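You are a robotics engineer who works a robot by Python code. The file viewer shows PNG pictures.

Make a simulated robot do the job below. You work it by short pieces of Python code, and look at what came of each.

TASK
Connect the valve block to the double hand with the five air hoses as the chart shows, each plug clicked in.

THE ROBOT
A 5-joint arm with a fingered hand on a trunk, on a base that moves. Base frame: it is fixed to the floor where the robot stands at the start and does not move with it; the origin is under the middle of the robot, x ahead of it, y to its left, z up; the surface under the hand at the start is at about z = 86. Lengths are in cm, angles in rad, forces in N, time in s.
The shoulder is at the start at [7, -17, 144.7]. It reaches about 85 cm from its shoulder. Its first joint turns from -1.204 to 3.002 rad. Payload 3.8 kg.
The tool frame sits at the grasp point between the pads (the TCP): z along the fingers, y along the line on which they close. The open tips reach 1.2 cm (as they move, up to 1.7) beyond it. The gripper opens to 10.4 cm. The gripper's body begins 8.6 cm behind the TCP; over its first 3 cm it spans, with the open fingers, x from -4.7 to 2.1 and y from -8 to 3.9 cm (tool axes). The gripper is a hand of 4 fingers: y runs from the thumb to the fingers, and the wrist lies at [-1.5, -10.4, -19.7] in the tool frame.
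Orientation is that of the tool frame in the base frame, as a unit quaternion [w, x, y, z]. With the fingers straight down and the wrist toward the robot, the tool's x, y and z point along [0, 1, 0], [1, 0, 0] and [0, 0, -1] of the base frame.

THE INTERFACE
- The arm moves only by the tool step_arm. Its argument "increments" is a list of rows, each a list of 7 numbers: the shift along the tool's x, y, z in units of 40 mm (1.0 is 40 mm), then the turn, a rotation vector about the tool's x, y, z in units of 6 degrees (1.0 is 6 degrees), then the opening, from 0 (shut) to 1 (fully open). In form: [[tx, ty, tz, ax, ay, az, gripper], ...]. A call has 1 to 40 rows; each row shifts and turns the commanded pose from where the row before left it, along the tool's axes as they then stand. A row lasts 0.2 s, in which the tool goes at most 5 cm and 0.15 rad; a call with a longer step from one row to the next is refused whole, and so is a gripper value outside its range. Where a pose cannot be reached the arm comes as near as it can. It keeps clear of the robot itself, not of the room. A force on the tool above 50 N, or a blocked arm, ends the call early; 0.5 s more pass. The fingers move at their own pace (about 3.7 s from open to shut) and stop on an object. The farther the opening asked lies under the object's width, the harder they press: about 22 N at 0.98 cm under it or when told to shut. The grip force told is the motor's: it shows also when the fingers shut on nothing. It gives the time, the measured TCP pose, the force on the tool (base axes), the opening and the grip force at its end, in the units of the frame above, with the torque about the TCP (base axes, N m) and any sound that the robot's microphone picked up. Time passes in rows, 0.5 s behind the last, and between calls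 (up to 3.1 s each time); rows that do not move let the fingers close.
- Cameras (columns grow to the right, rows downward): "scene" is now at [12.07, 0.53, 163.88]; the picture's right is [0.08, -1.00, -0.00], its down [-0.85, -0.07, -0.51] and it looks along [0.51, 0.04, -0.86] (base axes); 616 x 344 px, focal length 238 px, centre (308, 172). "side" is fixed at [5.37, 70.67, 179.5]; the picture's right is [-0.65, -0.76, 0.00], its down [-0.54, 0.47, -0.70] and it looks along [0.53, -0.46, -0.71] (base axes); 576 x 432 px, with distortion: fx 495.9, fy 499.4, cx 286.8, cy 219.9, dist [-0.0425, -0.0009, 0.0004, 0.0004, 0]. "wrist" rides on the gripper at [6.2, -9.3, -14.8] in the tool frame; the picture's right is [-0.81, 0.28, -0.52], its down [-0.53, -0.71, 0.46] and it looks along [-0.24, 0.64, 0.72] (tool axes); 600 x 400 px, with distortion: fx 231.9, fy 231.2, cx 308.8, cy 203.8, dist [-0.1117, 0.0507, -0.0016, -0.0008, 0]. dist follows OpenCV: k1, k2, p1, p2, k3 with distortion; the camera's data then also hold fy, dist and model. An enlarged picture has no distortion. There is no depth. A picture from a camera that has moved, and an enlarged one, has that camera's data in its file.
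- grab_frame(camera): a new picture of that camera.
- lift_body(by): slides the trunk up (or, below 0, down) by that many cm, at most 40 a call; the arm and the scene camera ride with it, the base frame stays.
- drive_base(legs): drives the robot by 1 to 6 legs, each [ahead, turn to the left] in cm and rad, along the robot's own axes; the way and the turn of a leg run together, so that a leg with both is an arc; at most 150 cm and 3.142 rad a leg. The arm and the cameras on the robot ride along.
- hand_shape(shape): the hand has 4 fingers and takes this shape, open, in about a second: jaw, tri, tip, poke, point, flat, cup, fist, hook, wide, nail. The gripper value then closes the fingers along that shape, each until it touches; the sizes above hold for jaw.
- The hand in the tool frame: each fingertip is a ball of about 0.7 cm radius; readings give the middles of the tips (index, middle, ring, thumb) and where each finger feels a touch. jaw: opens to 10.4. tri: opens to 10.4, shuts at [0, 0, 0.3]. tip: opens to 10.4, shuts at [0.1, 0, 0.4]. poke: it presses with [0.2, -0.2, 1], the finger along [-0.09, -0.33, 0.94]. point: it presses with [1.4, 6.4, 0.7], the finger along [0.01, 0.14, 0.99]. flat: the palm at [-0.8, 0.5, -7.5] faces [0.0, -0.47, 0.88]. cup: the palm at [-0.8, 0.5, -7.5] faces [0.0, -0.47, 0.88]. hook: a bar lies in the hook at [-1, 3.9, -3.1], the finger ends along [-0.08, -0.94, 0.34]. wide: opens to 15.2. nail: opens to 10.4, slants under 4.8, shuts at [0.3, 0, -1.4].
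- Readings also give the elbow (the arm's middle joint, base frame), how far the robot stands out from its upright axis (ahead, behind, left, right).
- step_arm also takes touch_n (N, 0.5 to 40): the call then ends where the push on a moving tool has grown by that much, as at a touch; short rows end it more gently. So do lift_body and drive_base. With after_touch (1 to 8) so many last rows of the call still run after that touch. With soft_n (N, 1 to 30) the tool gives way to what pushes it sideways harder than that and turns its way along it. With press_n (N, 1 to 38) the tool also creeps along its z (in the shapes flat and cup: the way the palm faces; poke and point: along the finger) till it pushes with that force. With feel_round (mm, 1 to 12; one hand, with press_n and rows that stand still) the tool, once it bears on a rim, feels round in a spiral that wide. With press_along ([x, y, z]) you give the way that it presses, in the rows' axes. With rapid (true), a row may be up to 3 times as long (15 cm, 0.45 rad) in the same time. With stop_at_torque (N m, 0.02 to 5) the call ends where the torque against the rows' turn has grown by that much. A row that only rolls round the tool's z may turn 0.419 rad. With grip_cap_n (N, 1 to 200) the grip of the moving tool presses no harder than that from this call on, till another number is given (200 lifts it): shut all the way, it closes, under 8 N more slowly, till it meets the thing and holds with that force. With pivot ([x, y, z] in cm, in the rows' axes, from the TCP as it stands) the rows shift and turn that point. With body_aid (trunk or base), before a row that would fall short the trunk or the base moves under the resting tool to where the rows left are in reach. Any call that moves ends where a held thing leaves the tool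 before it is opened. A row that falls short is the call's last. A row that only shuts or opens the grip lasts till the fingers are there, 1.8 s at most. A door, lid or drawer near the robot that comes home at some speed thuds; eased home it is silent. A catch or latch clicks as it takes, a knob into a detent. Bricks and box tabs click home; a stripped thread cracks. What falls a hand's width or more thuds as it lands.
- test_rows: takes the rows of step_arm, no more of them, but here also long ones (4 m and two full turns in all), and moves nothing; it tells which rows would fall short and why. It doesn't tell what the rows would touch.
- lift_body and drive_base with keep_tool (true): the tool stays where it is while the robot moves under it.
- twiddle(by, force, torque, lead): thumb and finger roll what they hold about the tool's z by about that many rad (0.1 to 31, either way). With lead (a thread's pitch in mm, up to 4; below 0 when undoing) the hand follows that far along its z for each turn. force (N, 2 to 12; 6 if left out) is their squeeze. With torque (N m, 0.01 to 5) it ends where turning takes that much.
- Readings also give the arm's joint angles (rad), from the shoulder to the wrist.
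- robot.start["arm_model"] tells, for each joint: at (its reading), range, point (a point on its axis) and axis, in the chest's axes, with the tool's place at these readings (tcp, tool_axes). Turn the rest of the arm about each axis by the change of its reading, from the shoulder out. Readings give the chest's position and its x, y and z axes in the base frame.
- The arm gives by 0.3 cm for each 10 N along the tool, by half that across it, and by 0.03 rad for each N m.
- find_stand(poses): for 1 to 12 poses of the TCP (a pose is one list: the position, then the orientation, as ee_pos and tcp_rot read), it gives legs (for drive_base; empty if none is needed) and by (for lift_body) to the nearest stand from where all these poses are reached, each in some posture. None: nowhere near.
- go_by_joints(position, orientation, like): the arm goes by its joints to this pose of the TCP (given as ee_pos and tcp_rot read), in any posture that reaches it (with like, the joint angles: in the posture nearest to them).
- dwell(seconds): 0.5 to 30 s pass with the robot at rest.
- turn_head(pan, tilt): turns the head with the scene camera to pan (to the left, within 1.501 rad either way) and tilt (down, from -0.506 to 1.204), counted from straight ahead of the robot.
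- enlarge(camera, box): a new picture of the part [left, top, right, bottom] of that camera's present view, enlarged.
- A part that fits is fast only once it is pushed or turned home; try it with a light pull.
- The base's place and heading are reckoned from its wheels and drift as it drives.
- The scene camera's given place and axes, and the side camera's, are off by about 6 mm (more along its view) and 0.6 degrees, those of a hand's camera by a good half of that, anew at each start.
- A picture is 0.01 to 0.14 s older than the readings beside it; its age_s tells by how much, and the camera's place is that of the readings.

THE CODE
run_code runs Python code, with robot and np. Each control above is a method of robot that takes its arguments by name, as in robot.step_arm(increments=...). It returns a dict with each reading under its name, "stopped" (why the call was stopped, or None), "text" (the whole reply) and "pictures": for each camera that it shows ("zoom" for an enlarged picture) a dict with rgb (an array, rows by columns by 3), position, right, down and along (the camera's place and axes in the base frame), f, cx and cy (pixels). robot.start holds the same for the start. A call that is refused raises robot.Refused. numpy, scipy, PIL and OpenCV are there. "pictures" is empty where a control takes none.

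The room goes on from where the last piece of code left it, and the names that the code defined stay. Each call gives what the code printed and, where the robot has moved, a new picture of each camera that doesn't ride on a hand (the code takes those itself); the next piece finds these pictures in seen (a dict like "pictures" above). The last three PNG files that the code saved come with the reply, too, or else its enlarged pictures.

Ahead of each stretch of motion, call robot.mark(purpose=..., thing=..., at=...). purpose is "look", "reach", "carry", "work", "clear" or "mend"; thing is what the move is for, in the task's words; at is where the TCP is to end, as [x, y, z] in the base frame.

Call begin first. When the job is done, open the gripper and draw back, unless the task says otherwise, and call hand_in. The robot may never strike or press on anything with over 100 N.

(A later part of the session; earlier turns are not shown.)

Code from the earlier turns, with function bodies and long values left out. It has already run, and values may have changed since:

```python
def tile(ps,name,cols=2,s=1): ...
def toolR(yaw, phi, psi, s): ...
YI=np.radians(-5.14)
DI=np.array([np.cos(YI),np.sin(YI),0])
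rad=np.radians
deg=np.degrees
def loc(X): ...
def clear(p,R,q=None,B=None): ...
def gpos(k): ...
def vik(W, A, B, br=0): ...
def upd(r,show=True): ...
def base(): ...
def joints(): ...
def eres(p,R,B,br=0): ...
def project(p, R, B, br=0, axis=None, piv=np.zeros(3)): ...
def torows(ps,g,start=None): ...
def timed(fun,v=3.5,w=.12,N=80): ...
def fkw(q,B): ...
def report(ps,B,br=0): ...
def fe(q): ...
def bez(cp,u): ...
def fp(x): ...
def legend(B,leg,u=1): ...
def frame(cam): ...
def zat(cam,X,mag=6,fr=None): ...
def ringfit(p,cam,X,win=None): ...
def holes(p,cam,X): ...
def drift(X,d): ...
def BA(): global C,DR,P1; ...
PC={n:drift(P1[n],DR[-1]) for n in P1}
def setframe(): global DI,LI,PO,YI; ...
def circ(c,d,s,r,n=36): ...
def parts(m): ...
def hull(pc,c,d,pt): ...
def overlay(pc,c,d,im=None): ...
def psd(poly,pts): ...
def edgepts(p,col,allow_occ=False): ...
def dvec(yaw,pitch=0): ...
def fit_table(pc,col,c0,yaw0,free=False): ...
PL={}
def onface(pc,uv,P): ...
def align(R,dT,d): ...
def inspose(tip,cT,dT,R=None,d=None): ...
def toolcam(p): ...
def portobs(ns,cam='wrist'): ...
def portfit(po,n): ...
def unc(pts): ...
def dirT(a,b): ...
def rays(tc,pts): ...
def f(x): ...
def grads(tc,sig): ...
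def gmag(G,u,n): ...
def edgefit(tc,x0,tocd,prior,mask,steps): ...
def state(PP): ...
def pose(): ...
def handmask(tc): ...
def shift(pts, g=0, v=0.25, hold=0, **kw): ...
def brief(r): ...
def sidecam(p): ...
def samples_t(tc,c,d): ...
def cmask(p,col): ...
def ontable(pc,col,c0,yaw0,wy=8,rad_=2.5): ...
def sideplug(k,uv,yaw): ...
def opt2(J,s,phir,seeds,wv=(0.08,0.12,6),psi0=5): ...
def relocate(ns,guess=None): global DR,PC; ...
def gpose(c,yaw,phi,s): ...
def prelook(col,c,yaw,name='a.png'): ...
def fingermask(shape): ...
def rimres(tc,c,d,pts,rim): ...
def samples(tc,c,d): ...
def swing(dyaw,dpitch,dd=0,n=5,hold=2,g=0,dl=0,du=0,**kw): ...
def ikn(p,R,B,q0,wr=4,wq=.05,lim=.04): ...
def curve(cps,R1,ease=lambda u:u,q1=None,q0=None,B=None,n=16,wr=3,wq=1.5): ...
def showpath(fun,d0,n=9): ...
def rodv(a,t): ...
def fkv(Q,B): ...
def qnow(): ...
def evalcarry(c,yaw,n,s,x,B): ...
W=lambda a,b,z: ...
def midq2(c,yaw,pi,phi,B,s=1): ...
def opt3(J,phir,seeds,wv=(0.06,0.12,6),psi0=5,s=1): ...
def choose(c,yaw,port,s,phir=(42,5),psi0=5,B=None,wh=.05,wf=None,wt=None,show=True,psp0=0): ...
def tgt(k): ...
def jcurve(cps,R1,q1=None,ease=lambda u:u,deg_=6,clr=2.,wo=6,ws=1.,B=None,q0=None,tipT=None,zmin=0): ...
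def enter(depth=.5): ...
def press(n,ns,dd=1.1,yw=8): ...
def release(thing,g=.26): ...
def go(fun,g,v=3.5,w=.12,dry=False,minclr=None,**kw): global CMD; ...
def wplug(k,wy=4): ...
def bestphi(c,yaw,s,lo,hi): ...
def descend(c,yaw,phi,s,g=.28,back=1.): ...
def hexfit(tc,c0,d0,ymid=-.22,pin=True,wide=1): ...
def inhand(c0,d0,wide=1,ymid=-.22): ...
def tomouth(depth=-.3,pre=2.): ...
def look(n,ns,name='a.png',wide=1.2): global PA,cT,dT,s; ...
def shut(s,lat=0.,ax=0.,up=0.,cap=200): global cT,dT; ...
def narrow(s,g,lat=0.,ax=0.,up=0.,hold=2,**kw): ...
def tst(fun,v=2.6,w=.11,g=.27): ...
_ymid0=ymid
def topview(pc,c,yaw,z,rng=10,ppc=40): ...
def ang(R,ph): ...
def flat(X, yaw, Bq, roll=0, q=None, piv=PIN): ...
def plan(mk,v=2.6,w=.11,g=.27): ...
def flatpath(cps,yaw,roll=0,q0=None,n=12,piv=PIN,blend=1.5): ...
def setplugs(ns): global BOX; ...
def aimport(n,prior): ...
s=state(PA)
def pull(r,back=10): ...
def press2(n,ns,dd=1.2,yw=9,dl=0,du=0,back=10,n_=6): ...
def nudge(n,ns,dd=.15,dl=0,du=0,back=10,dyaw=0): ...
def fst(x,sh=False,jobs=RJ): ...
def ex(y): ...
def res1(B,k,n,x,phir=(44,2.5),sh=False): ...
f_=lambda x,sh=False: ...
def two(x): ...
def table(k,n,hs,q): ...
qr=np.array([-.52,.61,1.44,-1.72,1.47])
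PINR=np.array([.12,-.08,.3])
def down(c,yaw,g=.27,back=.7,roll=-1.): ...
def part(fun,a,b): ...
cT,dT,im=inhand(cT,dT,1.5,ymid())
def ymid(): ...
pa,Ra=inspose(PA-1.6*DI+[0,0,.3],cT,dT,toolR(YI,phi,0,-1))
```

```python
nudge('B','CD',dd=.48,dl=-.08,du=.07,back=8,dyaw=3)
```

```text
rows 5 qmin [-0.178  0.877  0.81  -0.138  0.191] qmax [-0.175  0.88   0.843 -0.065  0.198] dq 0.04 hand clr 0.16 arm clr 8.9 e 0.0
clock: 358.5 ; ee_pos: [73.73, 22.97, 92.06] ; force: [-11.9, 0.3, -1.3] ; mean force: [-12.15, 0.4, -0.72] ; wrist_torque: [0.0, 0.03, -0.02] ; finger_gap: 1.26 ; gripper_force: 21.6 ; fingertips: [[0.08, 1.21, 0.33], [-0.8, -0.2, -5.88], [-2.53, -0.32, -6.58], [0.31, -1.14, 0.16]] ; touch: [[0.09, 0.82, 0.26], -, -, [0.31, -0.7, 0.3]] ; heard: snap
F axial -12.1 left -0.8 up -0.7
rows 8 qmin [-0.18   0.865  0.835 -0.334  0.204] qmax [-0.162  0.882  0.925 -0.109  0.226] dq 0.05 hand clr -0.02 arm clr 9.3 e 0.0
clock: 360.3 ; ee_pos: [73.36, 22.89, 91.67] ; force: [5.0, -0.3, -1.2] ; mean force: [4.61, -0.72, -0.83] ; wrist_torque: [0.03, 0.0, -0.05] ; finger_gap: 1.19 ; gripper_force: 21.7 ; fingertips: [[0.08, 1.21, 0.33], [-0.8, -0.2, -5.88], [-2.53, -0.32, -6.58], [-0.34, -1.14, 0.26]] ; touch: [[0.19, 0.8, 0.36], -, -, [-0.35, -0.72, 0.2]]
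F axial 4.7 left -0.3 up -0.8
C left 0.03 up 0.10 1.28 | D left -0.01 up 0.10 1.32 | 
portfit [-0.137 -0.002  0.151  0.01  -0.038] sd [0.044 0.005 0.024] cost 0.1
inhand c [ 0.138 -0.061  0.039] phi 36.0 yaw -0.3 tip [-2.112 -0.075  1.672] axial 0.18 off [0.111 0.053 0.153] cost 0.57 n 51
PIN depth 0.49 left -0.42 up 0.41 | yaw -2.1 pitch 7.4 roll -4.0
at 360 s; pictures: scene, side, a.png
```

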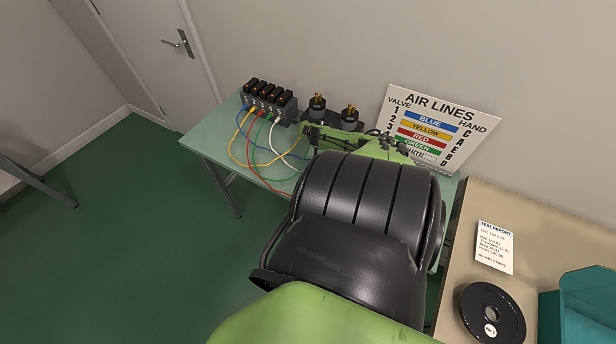

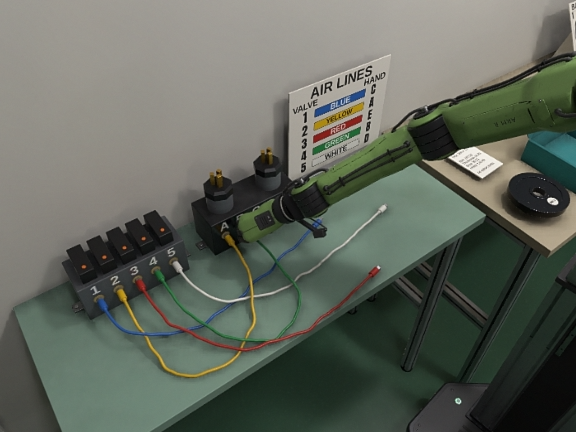

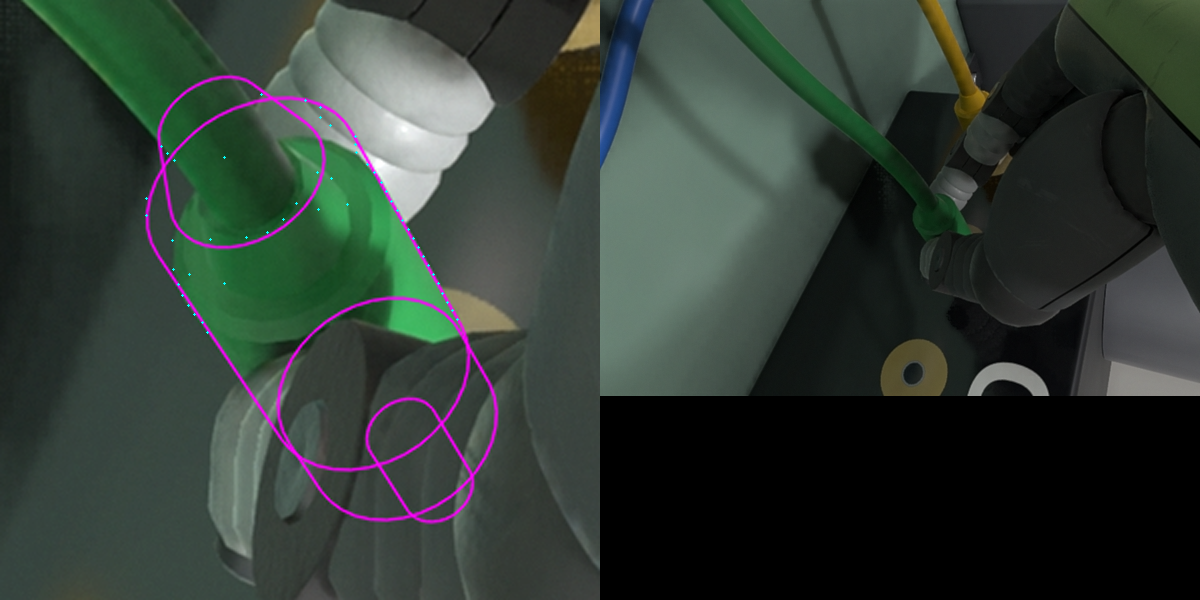

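```python
release('green hose, plug in hand port B',g=.23)
setplugs('12345AB')
old=PL['bR'];im=sideplug('bR',(317,223),-80);print(old);PL['bR']=old
table('bR','C',(145,144,143),qr)
c,yaw=PL['bR'];d=dvec(yaw);p,R=pose()
Bq=np.r_[base()[:3],143.8]
qg=flat(c+[0,0,.2],yaw,Bq,0,qr)[0];print(clear(*fkw(qg,Bq)).round(1))
qh=flat(c-1.2*d+[0,0,3.8],yaw,Bq,0,qg)[0];ph_,Rh=fkw(qh,base())
fun=plan(lambda q0:jcurve([p+[-1.5,0,5.5],W(-8,-44,98.5),W(-8,-52,96),ph_],Rh,q1=qh,clr=2.4,wo=4,zmin=91,ease=lambda u:np.clip((u-.1)/.9,0,1),q0=q0),2.4,.11,.23)
showpath(fun,dirT(np.pi-rad(44),0),11)
```

```text
clock: 362.0 ; ee_pos: [73.21, 22.88, 91.83] ; force: [0.4, 0.0, 0.9] ; mean force: [0.87, -0.08, -0.15] ; wrist_torque: [0.02, 0.0, -0.01] ; finger_gap: 2.45 ; gripper_force: 0.1 ; fingertips: [[0.02, 1.89, 0.39], [-0.74, -0.4, -5.22], [-2.51, -0.69, -5.65], [-0.03, -1.92, 0.25]]
b [67.307  4.797 86.7  ] yaw -80.5 cost 1.41 n 102
(array([67.686,  4.842, 86.7  ]), np.float64(-1.416887165810414))
bR 145 [-0.17  0.77  0.93 -1.26  1.14] 39.5 0.0 [-0.47  1.    1.12 -0.25  0.58] -0.9 [-0.43  0.98  0.85  0.2   0.45] 3.7
bR 144 [-0.17  0.78  0.96 -1.31  1.12] 41.3 0.0 [-0.5   1.03  1.18 -0.32  0.59] -2.6 [-0.49  1.03  0.96  0.08  0.47] -0.2
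bR 143 [-0.18  0.79  0.99 -1.35  1.1 ] 43.0 0.0 [-0.53  1.06  1.23 -0.38  0.59] -4.1 [-0.54  1.07  1.05 -0.02  0.48] -3.4
[ 1.1  2.   3.7  2.4  3.1  4.7  2.8  3.3  1.   2.9  4.8  8.4  8.9  6.  11.3  0.  -0.1]
15 every row is in reach fingertips at the last pose, as now bent (base frame): [[69.4, 6.5, 92.6], [66.5, 9.6, 9
[ -2.4 -36.9  91.9] [-0.16  0.87  0.91 -0.32  0.22] [-8. -1. -4.] -0.7
[ -3.1 -37.2  94. ] [-0.25  0.92  1.07 -0.46  0.34] [-11.  -1.  -4.] 0.6
[ -4.  -38.5  95.1] [-0.31  0.95  1.19 -0.63  0.46] [-16.  -1.  -5.] 1.6
[ -4.9 -40.1  95.9] [-0.35  0.97  1.29 -0.8   0.57] [-23.  -1.  -5.] 3.0
[ -5.7 -42.1  96.6] [-0.38  0.98  1.37 -0.97  0.68] [-31.  -0.  -4.] 4.4
[ -6.5 -44.2  96.9] [-0.39  0.97  1.41 -1.13  0.77] [-40.   0.  -4.] 4.9
[ -7.  -46.6  96.8] [-0.38  0.94  1.42 -1.26  0.85] [-48.   1.  -3.] 4.9
[ -7.2 -49.   96.1] [-0.35  0.91  1.39 -1.36  0.92] [-57.   2.  -2.] 4.8
[ -7.2 -51.2  95.1] [-0.31  0.88  1.31 -1.43  0.97] [-65.   2.  -2.] 4.4
[ -6.9 -52.8  94.1] [-0.24  0.84  1.2  -1.47  1.01] [-74.   3.  -1.] 3.4
[ -6.3 -53.8  92.9] [-0.16  0.82  1.06 -1.47  1.05] [-81.   2.   0.] 2.4
at 362 s; pictures: scene, side, 1050_zoom.png
```

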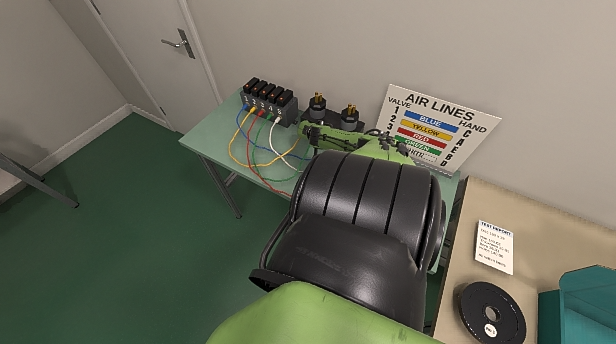

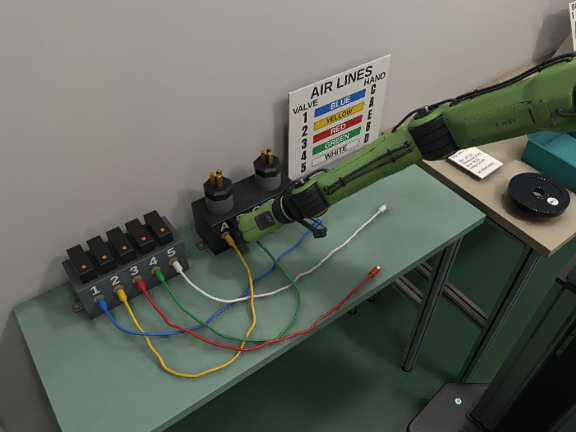

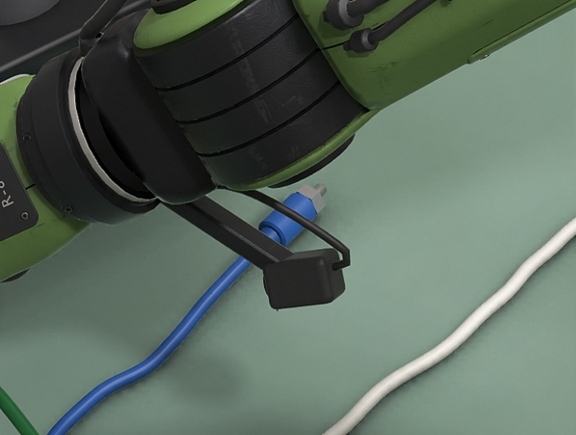

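```python
robot.mark(purpose='reach',thing='blue hose, hand-side plug',at=(c+[0,0,.4]).round(1).tolist())
r=go(fun,lambda u:np.where(u<.4,.23,.265),v=2.4,w=.11,minclr=-.7)
r=upd(robot.lift_body(by=float(143.7-base()[3])),False);print(base())
im=wplug('bR');tile([im,frame('wrist'),zat('side',PC['B']-2*DI)],'a.png',3,1)
```

```text
rows 15 qmin [-0.386  0.817  0.954 -1.475  0.251] qmax [-0.163  0.975  1.421 -0.355  1.052] dq 0.17 hand clr -0.64 arm clr 11.3 e 0.0
clock: 365.6 ; ee_pos: [67.46, 6.45, 93.0] ; force: [0.6, -0.3, -0.3] ; wrist_torque: [-0.02, 0.0, -0.01] ; finger_gap: 2.76 ; gripper_force: 0.1 ; fingertips: [[0.03, 2.09, 0.43], [-0.76, -0.39, -4.78], [-2.51, -0.73, -5.52], [0.01, -2.2, 0.37]]
err [-0.177 -0.005 -0.06 ] [-0.248  0.189  0.113]
[  2.29  -11.13    1.601 143.63 ]
b [67.176  4.889 86.7  ] yaw -80.6 cost 0.25 n 129
was [67.686  4.842 86.7  ] -81.2
at 367 s; pictures: scene, side, a.png
```

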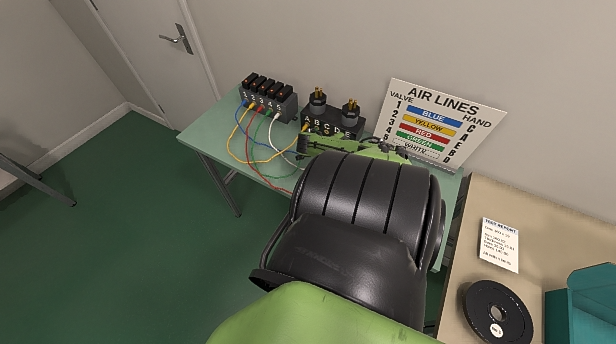

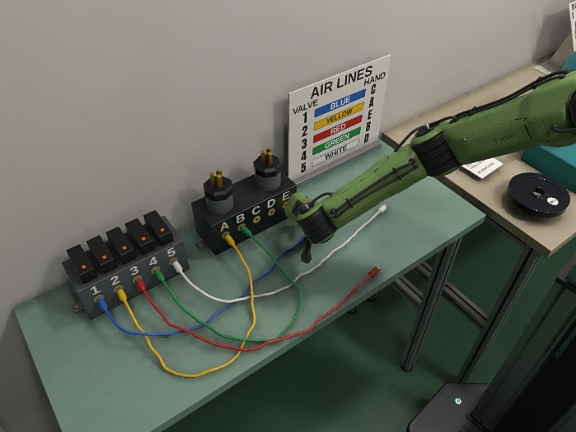

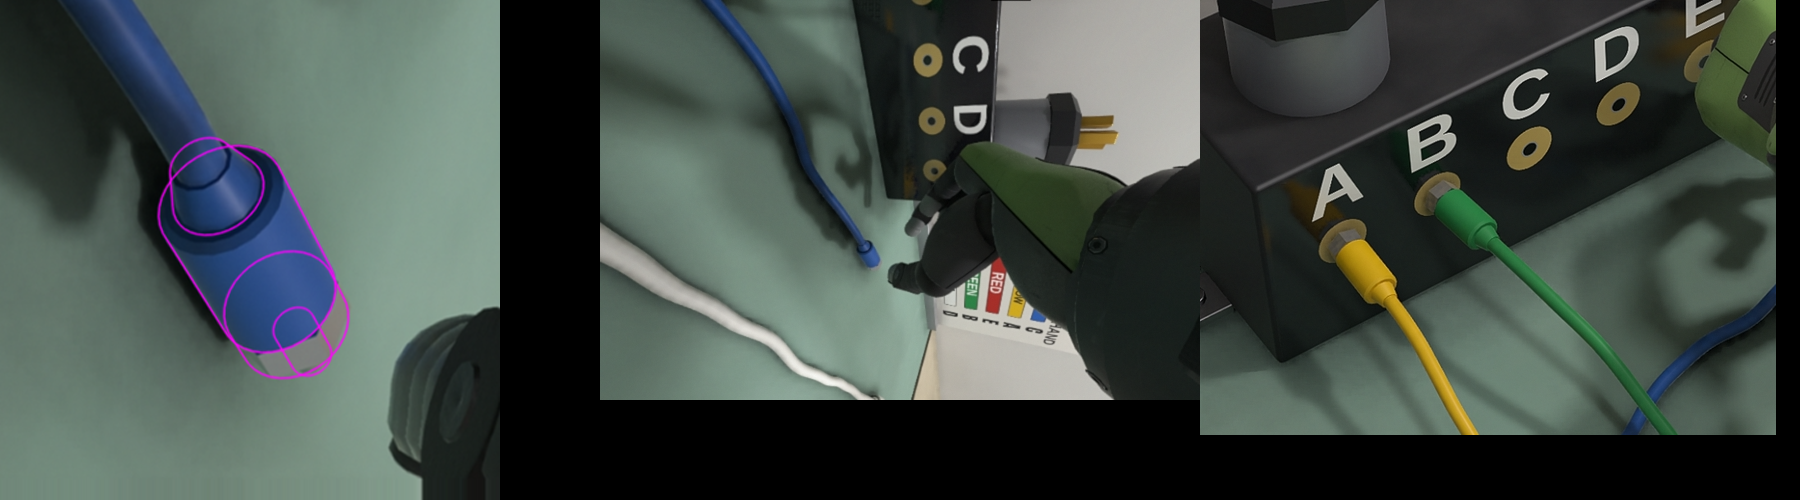

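```python
po=portobs('CDE');PAc=portfit(po,'C')
c,yaw=PL['bR']
def down(c,yaw,g=.27,back=.7,roll=-1.,z1=3):
    d=dvec(yaw)
    fun=plan(lambda q0:flatpath([c+[0,0,z1]-back*d,c+[0,0,1.3],c-[0,0,.15]],yaw,rad(roll),q0,piv=PINR),.5,.12,g)
    r=go(fun,g,v=.5,touch_n=2.2)
    p,R=pose();X=p+R@PINR-c;print('along %.2f lat %.2f up %.2f'%(X@d,X@R[:,1],X[2]));return np.arcsin(R[:,2]@d)
phi=down(c+.12*DI,yaw,g=.265,back=.4,z1=2.6);print(deg(phi))
cc,yy=prelook('b',c,yaw)
```

```text
C left 0.07 up -0.03 1.2 | D left 0.04 up -0.03 1.21 | E left -0.00 up -0.04 1.25 | 
portfit [-0.147  0.068  0.006 -0.072  0.045] sd [0.043 0.006 0.013] cost 0.4
11 every row is in reach fingertips at the last pose, as now bent (base frame): [[69.6, 5.1, 86.6], [66.8, 7.6, 9
rows 11 qmin [-0.176  0.781  0.966 -1.48   1.05 ] qmax [-0.168  0.818  1.072 -1.326  1.088] dq 0.02 hand clr -0.15 arm clr 10.7 e 0.0
clock: 369.6 ; ee_pos: [67.56, 5.01, 87.08] ; force: [0.0, -0.5, -0.3] ; wrist_torque: [0.01, 0.0, 0.01] ; finger_gap: 2.79 ; gripper_force: 0.0 ; fingertips: [[0.03, 2.09, 0.43], [-0.76, -0.39, -4.78], [-2.51, -0.73, -5.52], [0.01, -2.2, 0.37]] ; touch: [[0.41, 2.22, 1.24], -, -, -] ; stopped in row 11: the force on the tool changed by as much as was asked; the commanded pose now lies on the row's line, as far along as the tool got
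err [ 0.119  0.088 -0.053] [-0.15   0.091  0.047]
along -0.04 lat 0.22 up 0.03
42.94759931326206
plug [67.278  5.013 86.759] yaw -80.4 tool [ 0.177 -0.295  0.215] dyaw 0.1 axial 0.17 lat 0.15 up -0.00 cost 0.21
at 370 s; pictures: scene, side, a.png
```

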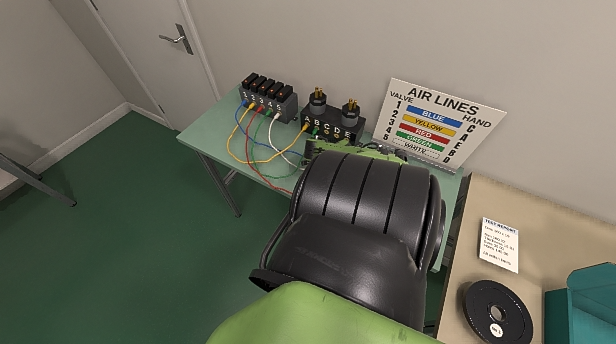

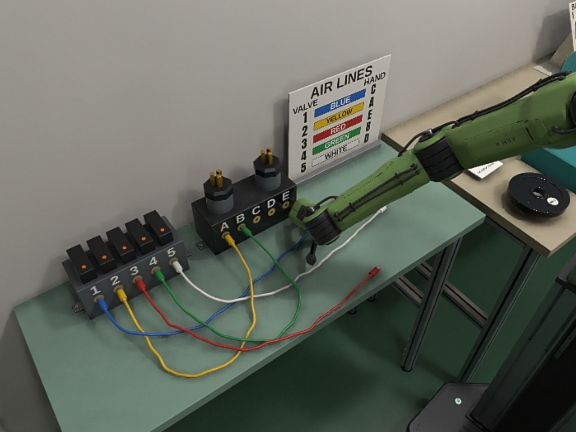

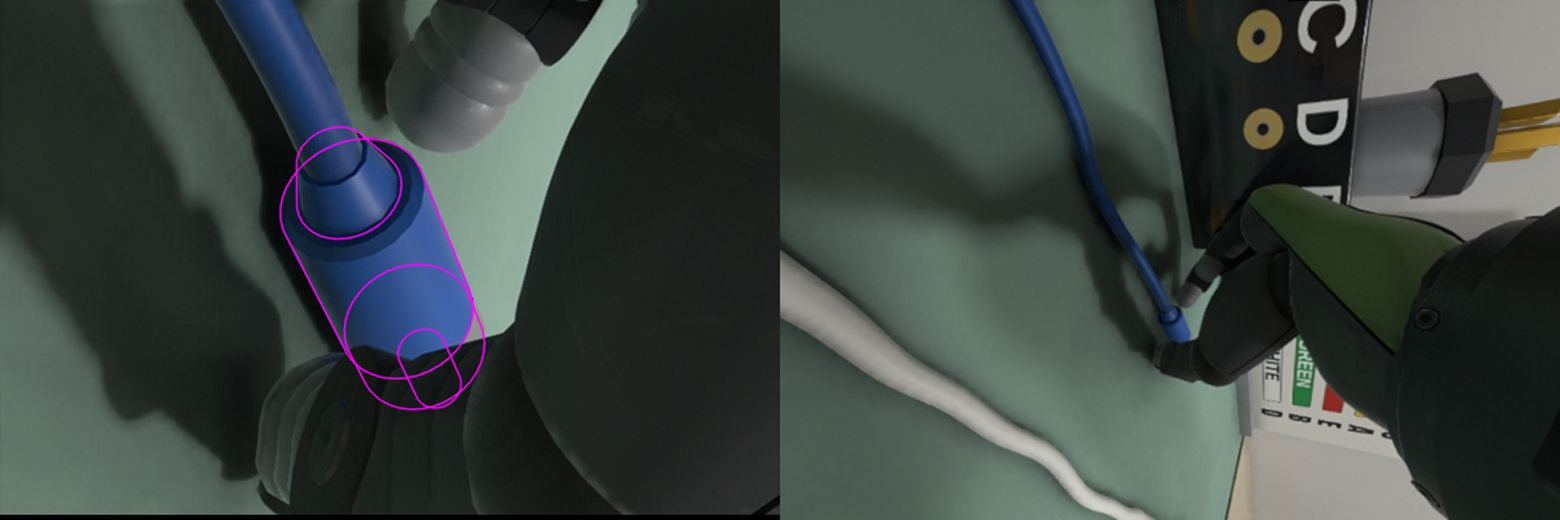

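```python
def grab(lat,ax,up):
    global cT,dT
    r=narrow(-1,.18,lat=lat,ax=ax,up=up);Fz=r['mean force'][2]
    ok=shut(-1,lat=0,ax=0,up=float(np.clip((Fz-2.8)*.05,-.12,.06)));print(ok)
    cT,dT,im=inhand(cT,dT,1.3,ymid());return ok
ok=grab(-.22,-.2,-.1)
p,R=pose();PA=PAc
dq=dirT(np.pi-np.arctan2(dT[2],-dT[0])+rad(4),rad(1))
pa,Ra=inspose(PA-1.6*DI+[0,0,.25],cT,dq,toolR(YI,phi,0,-1))
fun=plan(lambda q0:jcurve([p+[0,0,4.5],W(-7.5,-51,94),W(-7,-43,94),pa],Ra,clr=2.3,wo=3,zmin=90,tipT=cT+2.78*dT,ease=lambda u:np.clip((u-.08)/.87,0,1),q0=q0),1.8,.1,0)
showpath(fun,dT,9)
```

```text
clock: 371.4 ; ee_pos: [67.26, 5.21, 87.14] ; force: [0.4, -0.6, 1.8] ; mean force: [0.06, -0.36, 0.96] ; wrist_torque: [-0.01, -0.03, 0.01] ; finger_gap: 2.07 ; gripper_force: 0.1 ; fingertips: [[-0.02, 1.59, 0.41], [-0.88, -0.39, -4.69], [-2.51, -0.73, -5.52], [0.01, -1.75, 0.29]] ; touch: [[0.33, 1.84, 1.21], -, -, -]
clock: 373.1 ; ee_pos: [67.27, 5.24, 87.19] ; force: [1.6, -0.5, 4.6] ; mean force: [0.87, 0.21, 4.85] ; wrist_torque: [-0.02, -0.06, 0.02] ; finger_gap: 0.83 ; gripper_force: 21.9 ; fingertips: [[0.1, 1.17, 0.38], [-0.93, -0.31, -5.57], [-2.49, -0.62, -6.41], [0.04, -1.21, 0.18]] ; touch: [[0.12, 0.99, 0.63], -, -, [0.09, -0.66, 0.32]]
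inhand c [ 0.051 -0.094  0.374] phi 43.3 yaw -0.3 tip [-1.973 -0.109  2.281] axial -0.09 off [-0.013 -0.126 -0.015] cost 0.19 n 89
False
inhand c [ 0.044 -0.083  0.389] phi 43.3 yaw -0.2 tip [-1.979 -0.094  2.295] axial -0.10 off [-0.018 -0.033 -0.02 ] cost 0.16 n 89
16 every row is in reach fingertips at the last pose, as now bent (base frame): [[70.9, 20.1, 91.3], [67.7, 19.5,
[ -6.7 -55.   87.1] [-0.17  0.78  0.97 -1.34  1.09] [-81.  -0.  -1.] -0.1
[ -6.7 -54.5  89.1] [-0.27  0.82  1.14 -1.38  1.08] [-75.   1.  -0.] 1.9
[ -6.8 -53.5  90.8] [-0.37  0.87  1.28 -1.35  1.06] [-67.   1.  -0.] 3.5
[ -6.9 -51.7  92. ] [-0.45  0.92  1.39 -1.28  1.02] [-57.   1.  -1.] 4.4
[ -6.9 -49.5  92.8] [-0.52  0.97  1.45 -1.15  0.96] [-46.  -0.  -3.] 4.9
[ -6.8 -47.1  93.2] [-0.57  1.02  1.46 -0.99  0.89] [-35.  -1.  -4.] 5.3
[ -6.4 -44.6  93.2] [-0.58  1.05  1.43 -0.81  0.79] [-24.  -2.  -5.] 3.8
[ -5.7 -42.4  92.8] [-0.55  1.05  1.35 -0.61  0.68] [-15.  -3.  -5.] 2.1
[ -4.7 -40.8  92. ] [-0.5   1.03  1.23 -0.41  0.56] [-7. -4. -4.] 0.6
at 373 s; pictures: scene, side, a.png
```

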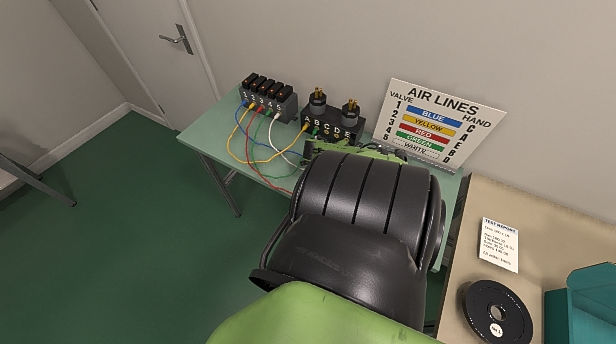

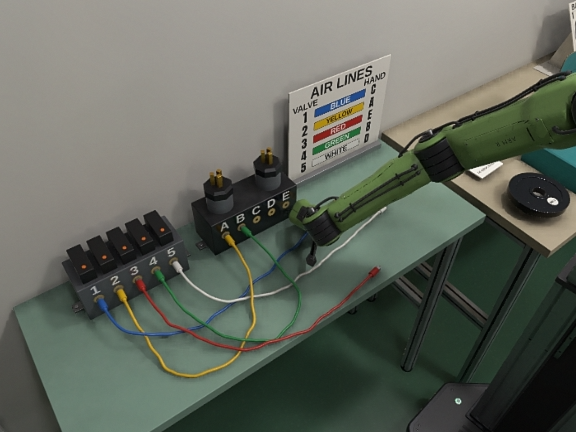

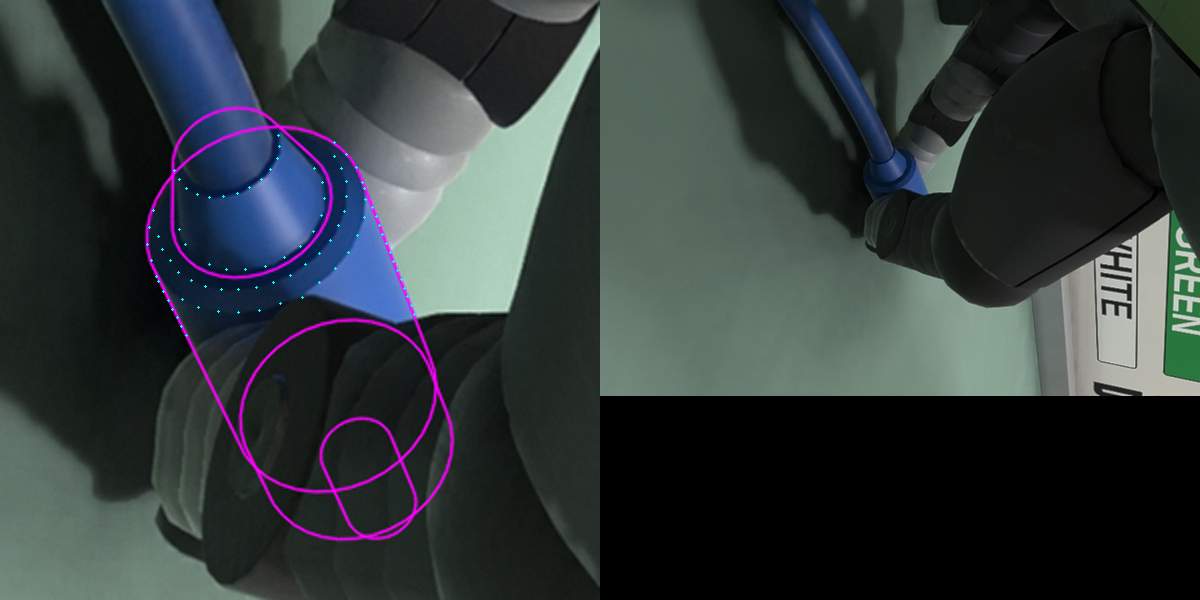

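```python
def ymid(): return .4*_ymid0()+.6*(-.03)
robot.mark(purpose='carry',thing='blue hose, plug for hand port C',at=pa.round(1).tolist())
r=go(fun,0,v=1.6,w=.10,minclr=-.2)
dT=dq
look('C','DE',wide=1.6)
```

```text
rows 16 qmin [-0.575  0.787  1.012 -1.373  0.562] qmax [-0.189  1.056  1.463 -0.406  1.088] dq 0.13 hand clr 0.38 arm clr 11.1 e 0.0
clock: 376.8 ; ee_pos: [70.5, 19.08, 91.66] ; force: [-0.2, -1.0, -0.2] ; wrist_torque: [0.02, -0.02, 0.01] ; finger_gap: 0.92 ; gripper_force: 9.7 ; fingertips: [[0.08, 1.17, 0.36], [-0.78, -0.15, -5.95], [-2.52, -0.44, -6.62], [0.14, -1.27, 0.14]] ; touch: [[0.09, 0.65, 0.49], -, -, [0.15, -0.72, 0.3]]
err [ 0.067  0.063 -0.427] [-0.197 -0.035  0.194]
D left -0.05 up 0.11 1.21 | E left -0.06 up 0.12 1.22 | 
portfit [-0.046 -0.061  0.123  0.04  -0.101] sd [0.049 0.005 0.027] cost 0.1
inhand c [ 0.053 -0.109  0.449] phi 40.5 yaw -2.0 tip [-2.061 -0.204  2.252] axial -0.14 off [-0.056  0.082 -0.061] cost 0.25 n 93
PIN depth -1.61 left 0.03 up -0.39 | yaw -2.8 pitch -0.9 roll -4.5
at 377 s; pictures: scene, side, a.png
```

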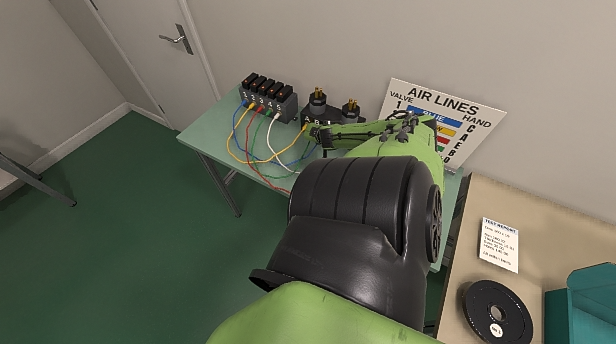

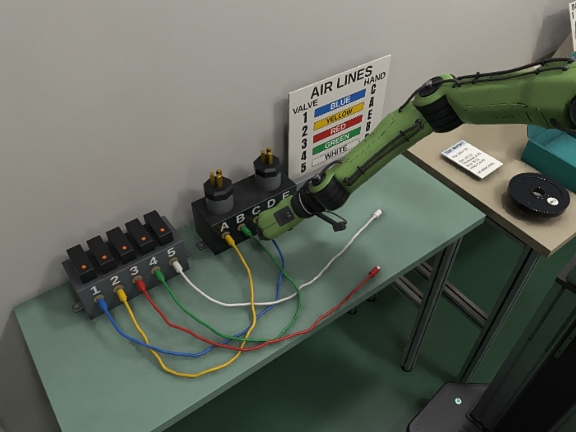

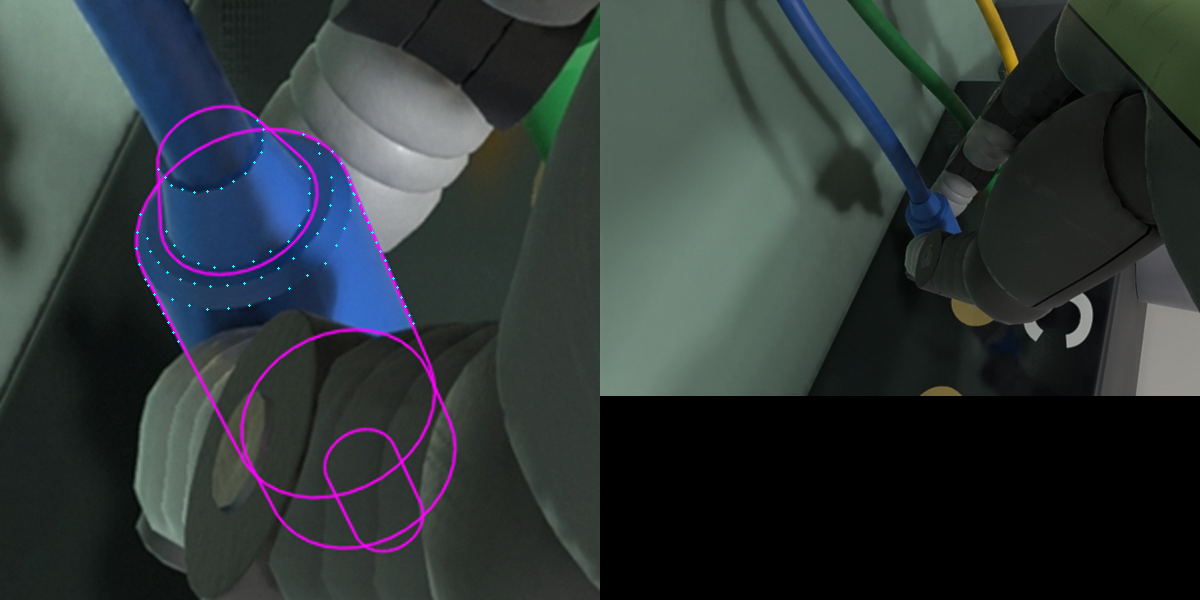

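```python
robot.mark(purpose='work',thing='blue hose, plug into hand port C',at=(pa+2.5*DI).round(1).tolist())
tomouth(-.3,pre=2)
look('C','DE')
if abs(s[1])<.4 and abs(s[2])<.45:
    r=enter(.6)
    look('C','DE','b.png')
```

```text
rows 3 qmin [-0.51   1.021  1.163 -0.359  0.5  ] qmax [-0.494  1.037  1.197 -0.282  0.525] dq 0.04 hand clr 0.24 arm clr 10.4 e 0.0
clock: 378.4 ; ee_pos: [71.76, 18.55, 92.04] ; force: [0.3, 0.3, 0.6] ; wrist_torque: [0.0, 0.0, -0.04] ; finger_gap: 0.91 ; gripper_force: 9.7 ; fingertips: [[0.11, 1.29, 0.59], [-0.78, -0.15, -5.95], [-2.52, -0.44, -6.62], [0.14, -1.27, 0.14]] ; touch: [[0.06, 0.78, 0.45], -, -, [0.18, -0.68, 0.41]]
D left 0.00 up 0.06 1.27 | E left -0.04 up 0.07 1.28 | 
portfit [-0.146 -0.041  0.129  0.026 -0.062] sd [0.041 0.006 0.026] cost 0.1
inhand c [ 0.102 -0.119  0.436] phi 40.5 yaw -5.5 tip [-2.003 -0.386  2.233] axial -0.10 off [-0.075  0.099 -0.073] cost 0.26 n 92
PIN depth -0.25 left -0.28 up 0.05 | yaw -1.7 pitch 0.3 roll -5.1
clock: 384.3 ; ee_pos: [72.45, 18.99, 92.16] ; force: [-4.7, 0.0, -0.5] ; mean force: [-4.27, -0.18, -0.02] ; wrist_torque: [0.0, 0.05, -0.05] ; finger_gap: 0.87 ; gripper_force: 21.6 ; fingertips: [[0.06, 1.04, 0.31], [-0.78, -0.15, -5.95], [-2.52, -0.44, -6.62], [0.17, -1.28, 0.31]] ; touch: [[0.23, 0.7, 0.44], -, -, [0.29, -0.79, 0.33]]
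D left -0.07 up 0.02 1.29 | E left -0.11 up 0.02 1.27 | 
portfit [-0.148 -0.113  0.1   -0.013  0.014] sd [0.039 0.006 0.025] cost 0.1
inhand c [ 0.225 -0.193  0.417] phi 42.4 yaw -4.7 tip [-1.819 -0.422  2.287] axial 0.00 off [-0.124  0.151 -0.118] cost 0.27 n 94
PIN depth 0.26 left -0.01 up -0.01 | yaw -1.2 pitch -1.9 roll -4.0
at 384 s; pictures: scene, side, a.png, b.png
```

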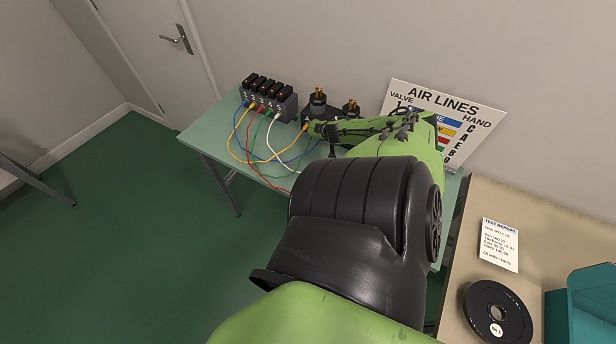

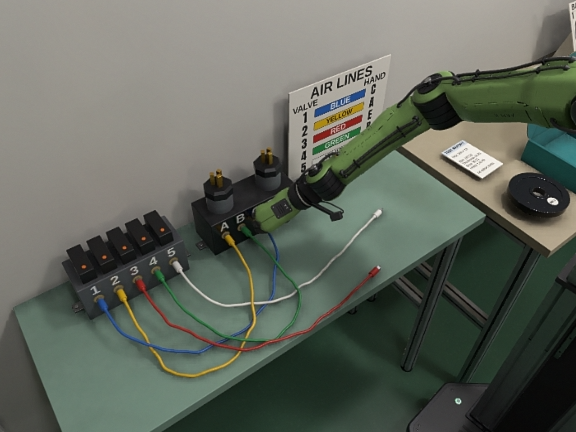

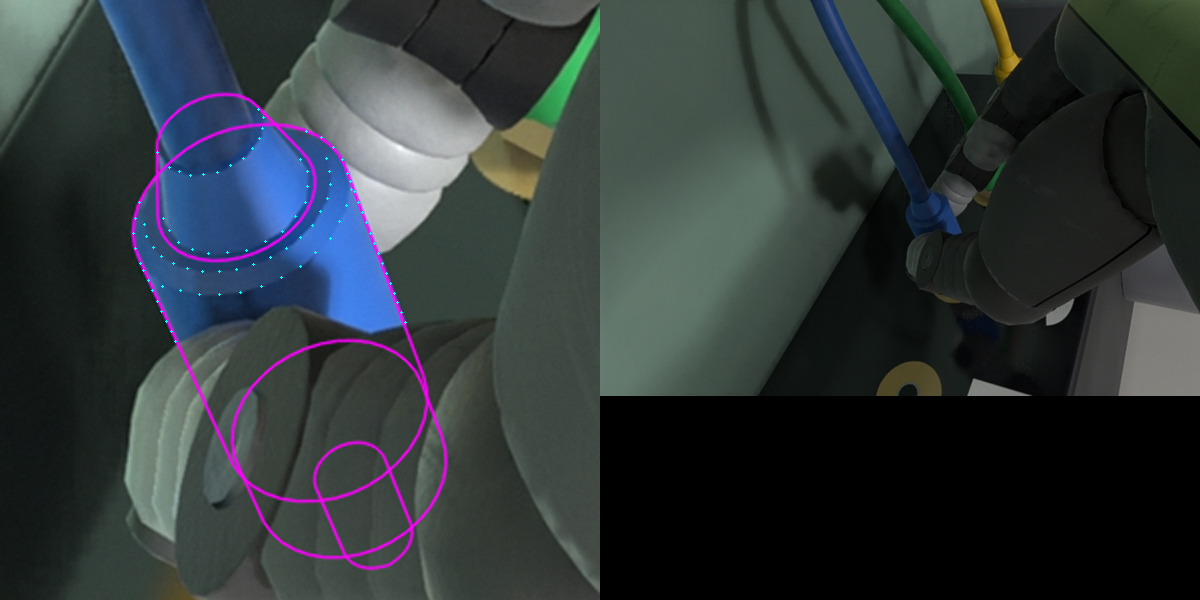

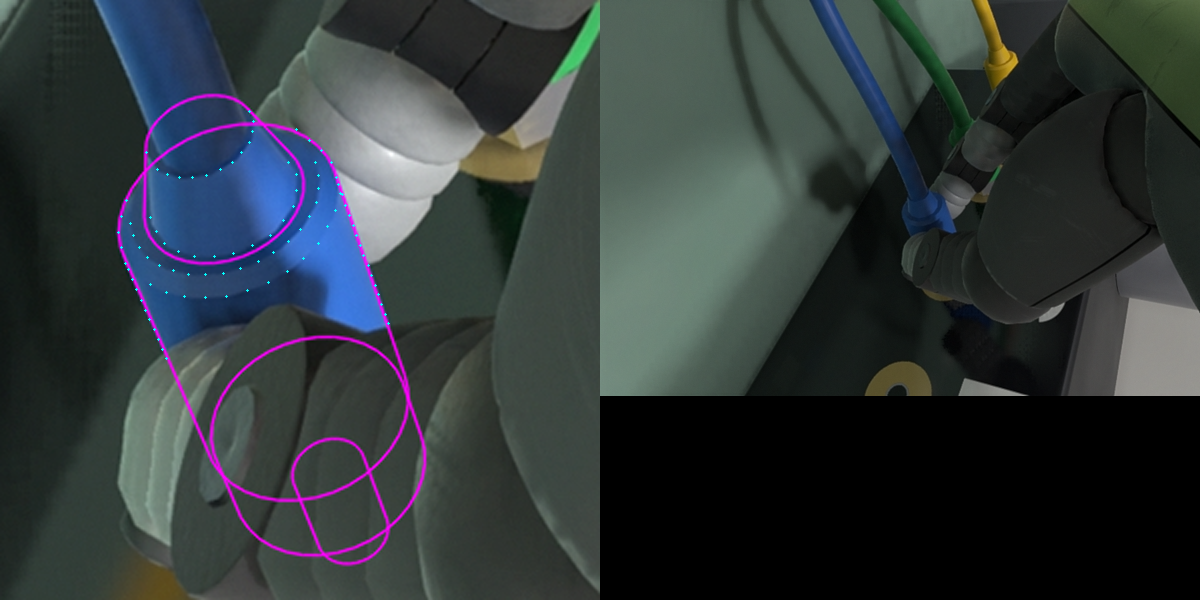

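```python
def pull(r,back=10):
    global cT,dT
    sg=int(np.sign(dT[0]));F=np.array(r.get('mean force',r['force']))@DI
    r=swing(back*sg,0,dd=(F-4.3)/12,du=-.14,n=6,hold=2)
    cT=cT+.2*dT;dT=dT+[0,.06,0];dT/=np.linalg.norm(dT);return r
press2('C','DE',dd=1.25,yw=6,dl=-.13,du=.0,back=8)
```

```text
rows 8 qmin [-0.5    1.038  1.033 -0.228  0.442] qmax [-0.494  1.04   1.12  -0.072  0.494] dq 0.03 hand clr 0.04 arm clr 7.6 e 0.0
clock: 386.2 ; ee_pos: [73.23, 18.92, 92.07] ; force: [-13.3, -1.9, 0.5] ; mean force: [-12.48, -0.58, 0.77] ; wrist_torque: [-0.02, 0.05, -0.04] ; finger_gap: 0.83 ; gripper_force: 21.9 ; fingertips: [[0.06, 1.04, 0.31], [-0.78, -0.15, -5.95], [-2.52, -0.44, -6.62], [0.45, -1.25, 0.19]] ; touch: [[0.21, 0.67, 0.38], -, -, [0.36, -0.77, 0.23]] ; heard: snap
F axial -12.4 left -1.8 up 0.8
rows 8 qmin [-0.485  1.021  1.043 -0.287  0.448] qmax [-0.479  1.031  1.137 -0.097  0.507] dq 0.04 hand clr -0.11 arm clr 8.2 e 0.0
clock: 388.0 ; ee_pos: [72.8, 18.56, 91.8] ; force: [3.2, -1.2, 0.6] ; mean force: [3.27, -1.02, -0.36] ; wrist_torque: [0.0, -0.02, -0.09] ; finger_gap: 0.76 ; gripper_force: 21.9 ; fingertips: [[0.06, 1.04, 0.31], [-0.78, -0.15, -5.95], [-2.52, -0.44, -6.62], [-0.39, -1.22, 0.21]] ; touch: [[0.05, 0.72, 0.42], -, -, [-0.2, -0.81, 0.22]]
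F axial 3.4 left -0.7 up -0.4
D left -0.02 up 0.08 1.28 | E left -0.04 up 0.07 1.25 | 
portfit [-0.039 -0.036  0.096 -0.007  0.01 ] sd [0.04  0.006 0.025] cost 0.0
inhand c [-0.14  -0.121  0.49 ] phi 40.3 yaw 3.1 tip [-2.258  0.031  2.284] axial -0.30 off [0.011 0.097 0.005] cost 0.21 n 79
PIN depth 0.90 left 0.04 up -0.01 | yaw 4.7 pitch 0.0 roll -4.2
at 388 s; pictures: scene, side, a.png
```

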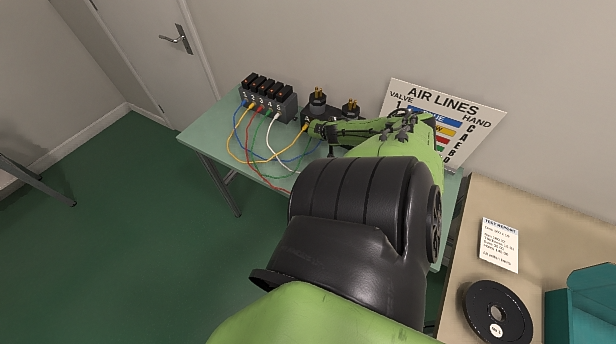

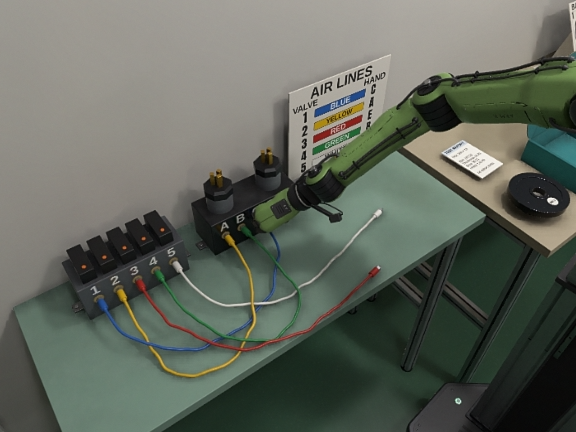

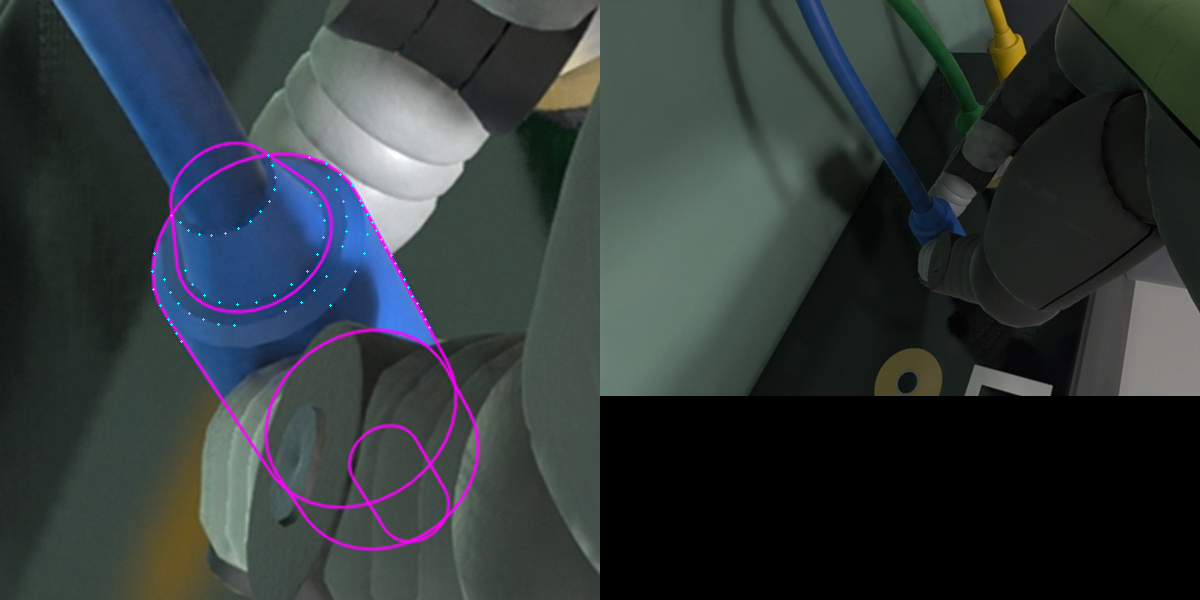

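```python
release('blue hose, plug in hand port C',g=.23)
setplugs('12345ABC')
ims=[sideplug('wR',(377,214),-75),sideplug('rR',(374,272),-88)];tile(ims,'a.png',2,1)
print(loc(PL['wR'][0]),loc(PL['rR'][0]))
table('wR','D',(148,147,146,145,143.7),qr);table('rR','E',(148,147,146,145,143.7,142),qr)
```

```text
clock: 390.6 ; ee_pos: [72.72, 18.53, 91.94] ; force: [0.5, 0.0, -0.7] ; mean force: [0.7, -0.12, -0.07] ; wrist_torque: [0.0, 0.0, -0.01] ; finger_gap: 2.32 ; gripper_force: 0.1 ; fingertips: [[0.04, 1.87, 0.49], [-0.83, -0.36, -4.82], [-2.49, -0.79, -5.61], [-0.1, -1.99, 0.29]]
w [59.264 -9.751 86.7  ] yaw -81.7 cost 0.76 n 117
r [46.792  5.715 86.7  ] yaw -84.7 cost 1.71 n 127
[[-13.031 -70.594  86.7  ]] [[-26.966 -56.432  86.7  ]]
wR 148 [-0.69  0.72  1.34 -1.26  1.52] 37.5 0.0 [-0.52  0.96  1.06 -0.16  0.57] -3.4 [-0.42  0.92  0.71  0.35  0.42] 3.5
wR 147 [-0.67  0.72  1.35 -1.34  1.47] 41.2 0.0 [-0.55  0.98  1.14 -0.29  0.54] -7.0 [-0.52  0.98  0.92  0.1   0.4 ] -4.4
wR 146 [-0.66  0.72  1.37 -1.4   1.43] 44.4 0.0 [-0.56  1.    1.21 -0.39  0.5 ] -9.9 [-0.58  1.01  1.03 -0.06  0.38] -9.5
wR 145 [-0.65  0.73  1.39 -1.46  1.4 ] 47.2 0.0 [-0.58  1.02  1.26 -0.47  0.47] -12.4 [-0.61  1.05  1.12 -0.17  0.36] -13.5
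wR 143.7 [-0.65  0.74  1.41 -1.53  1.36] 50.5 0.0 [-0.6   1.04  1.32 -0.57  0.44] -15.3 [-0.65  1.08  1.2  -0.3   0.33] -17.9
rR 148 [-0.58  0.62  1.69 -1.37  1.72] 13.6 1.344 x x
rR 147 [-0.59  0.63  1.73 -1.41  1.73] 13.8 0.988 x x
rR 146 [-0.61  0.65  1.77 -1.44  1.74] 14.1 0.681 [-0.63  1.01  0.76  0.53  0.98] 8.9 x
rR 145 [-0.62  0.66  1.81 -1.47  1.75] 14.2 0.426 [-0.72  1.07  0.87  0.44  1.05] 5.3 [-0.22  1.02  0.27  0.81  0.68] -0.0
rR 143.7 [-0.64  0.68  1.85 -1.51  1.76] 14.5 0.178 [-0.82  1.16  0.97  0.35  1.14] 0.8 [-0.45  1.07  0.52  0.73  0.82] 0.0
rR 142 [-0.66  0.7   1.92 -1.56  1.78] 14.6 0.013 [-0.96  1.29  1.06  0.28  1.28] -5.0 [-0.62  1.13  0.65  0.71  0.92] 0.6
at 391 s; pictures: scene, side, a.png
```

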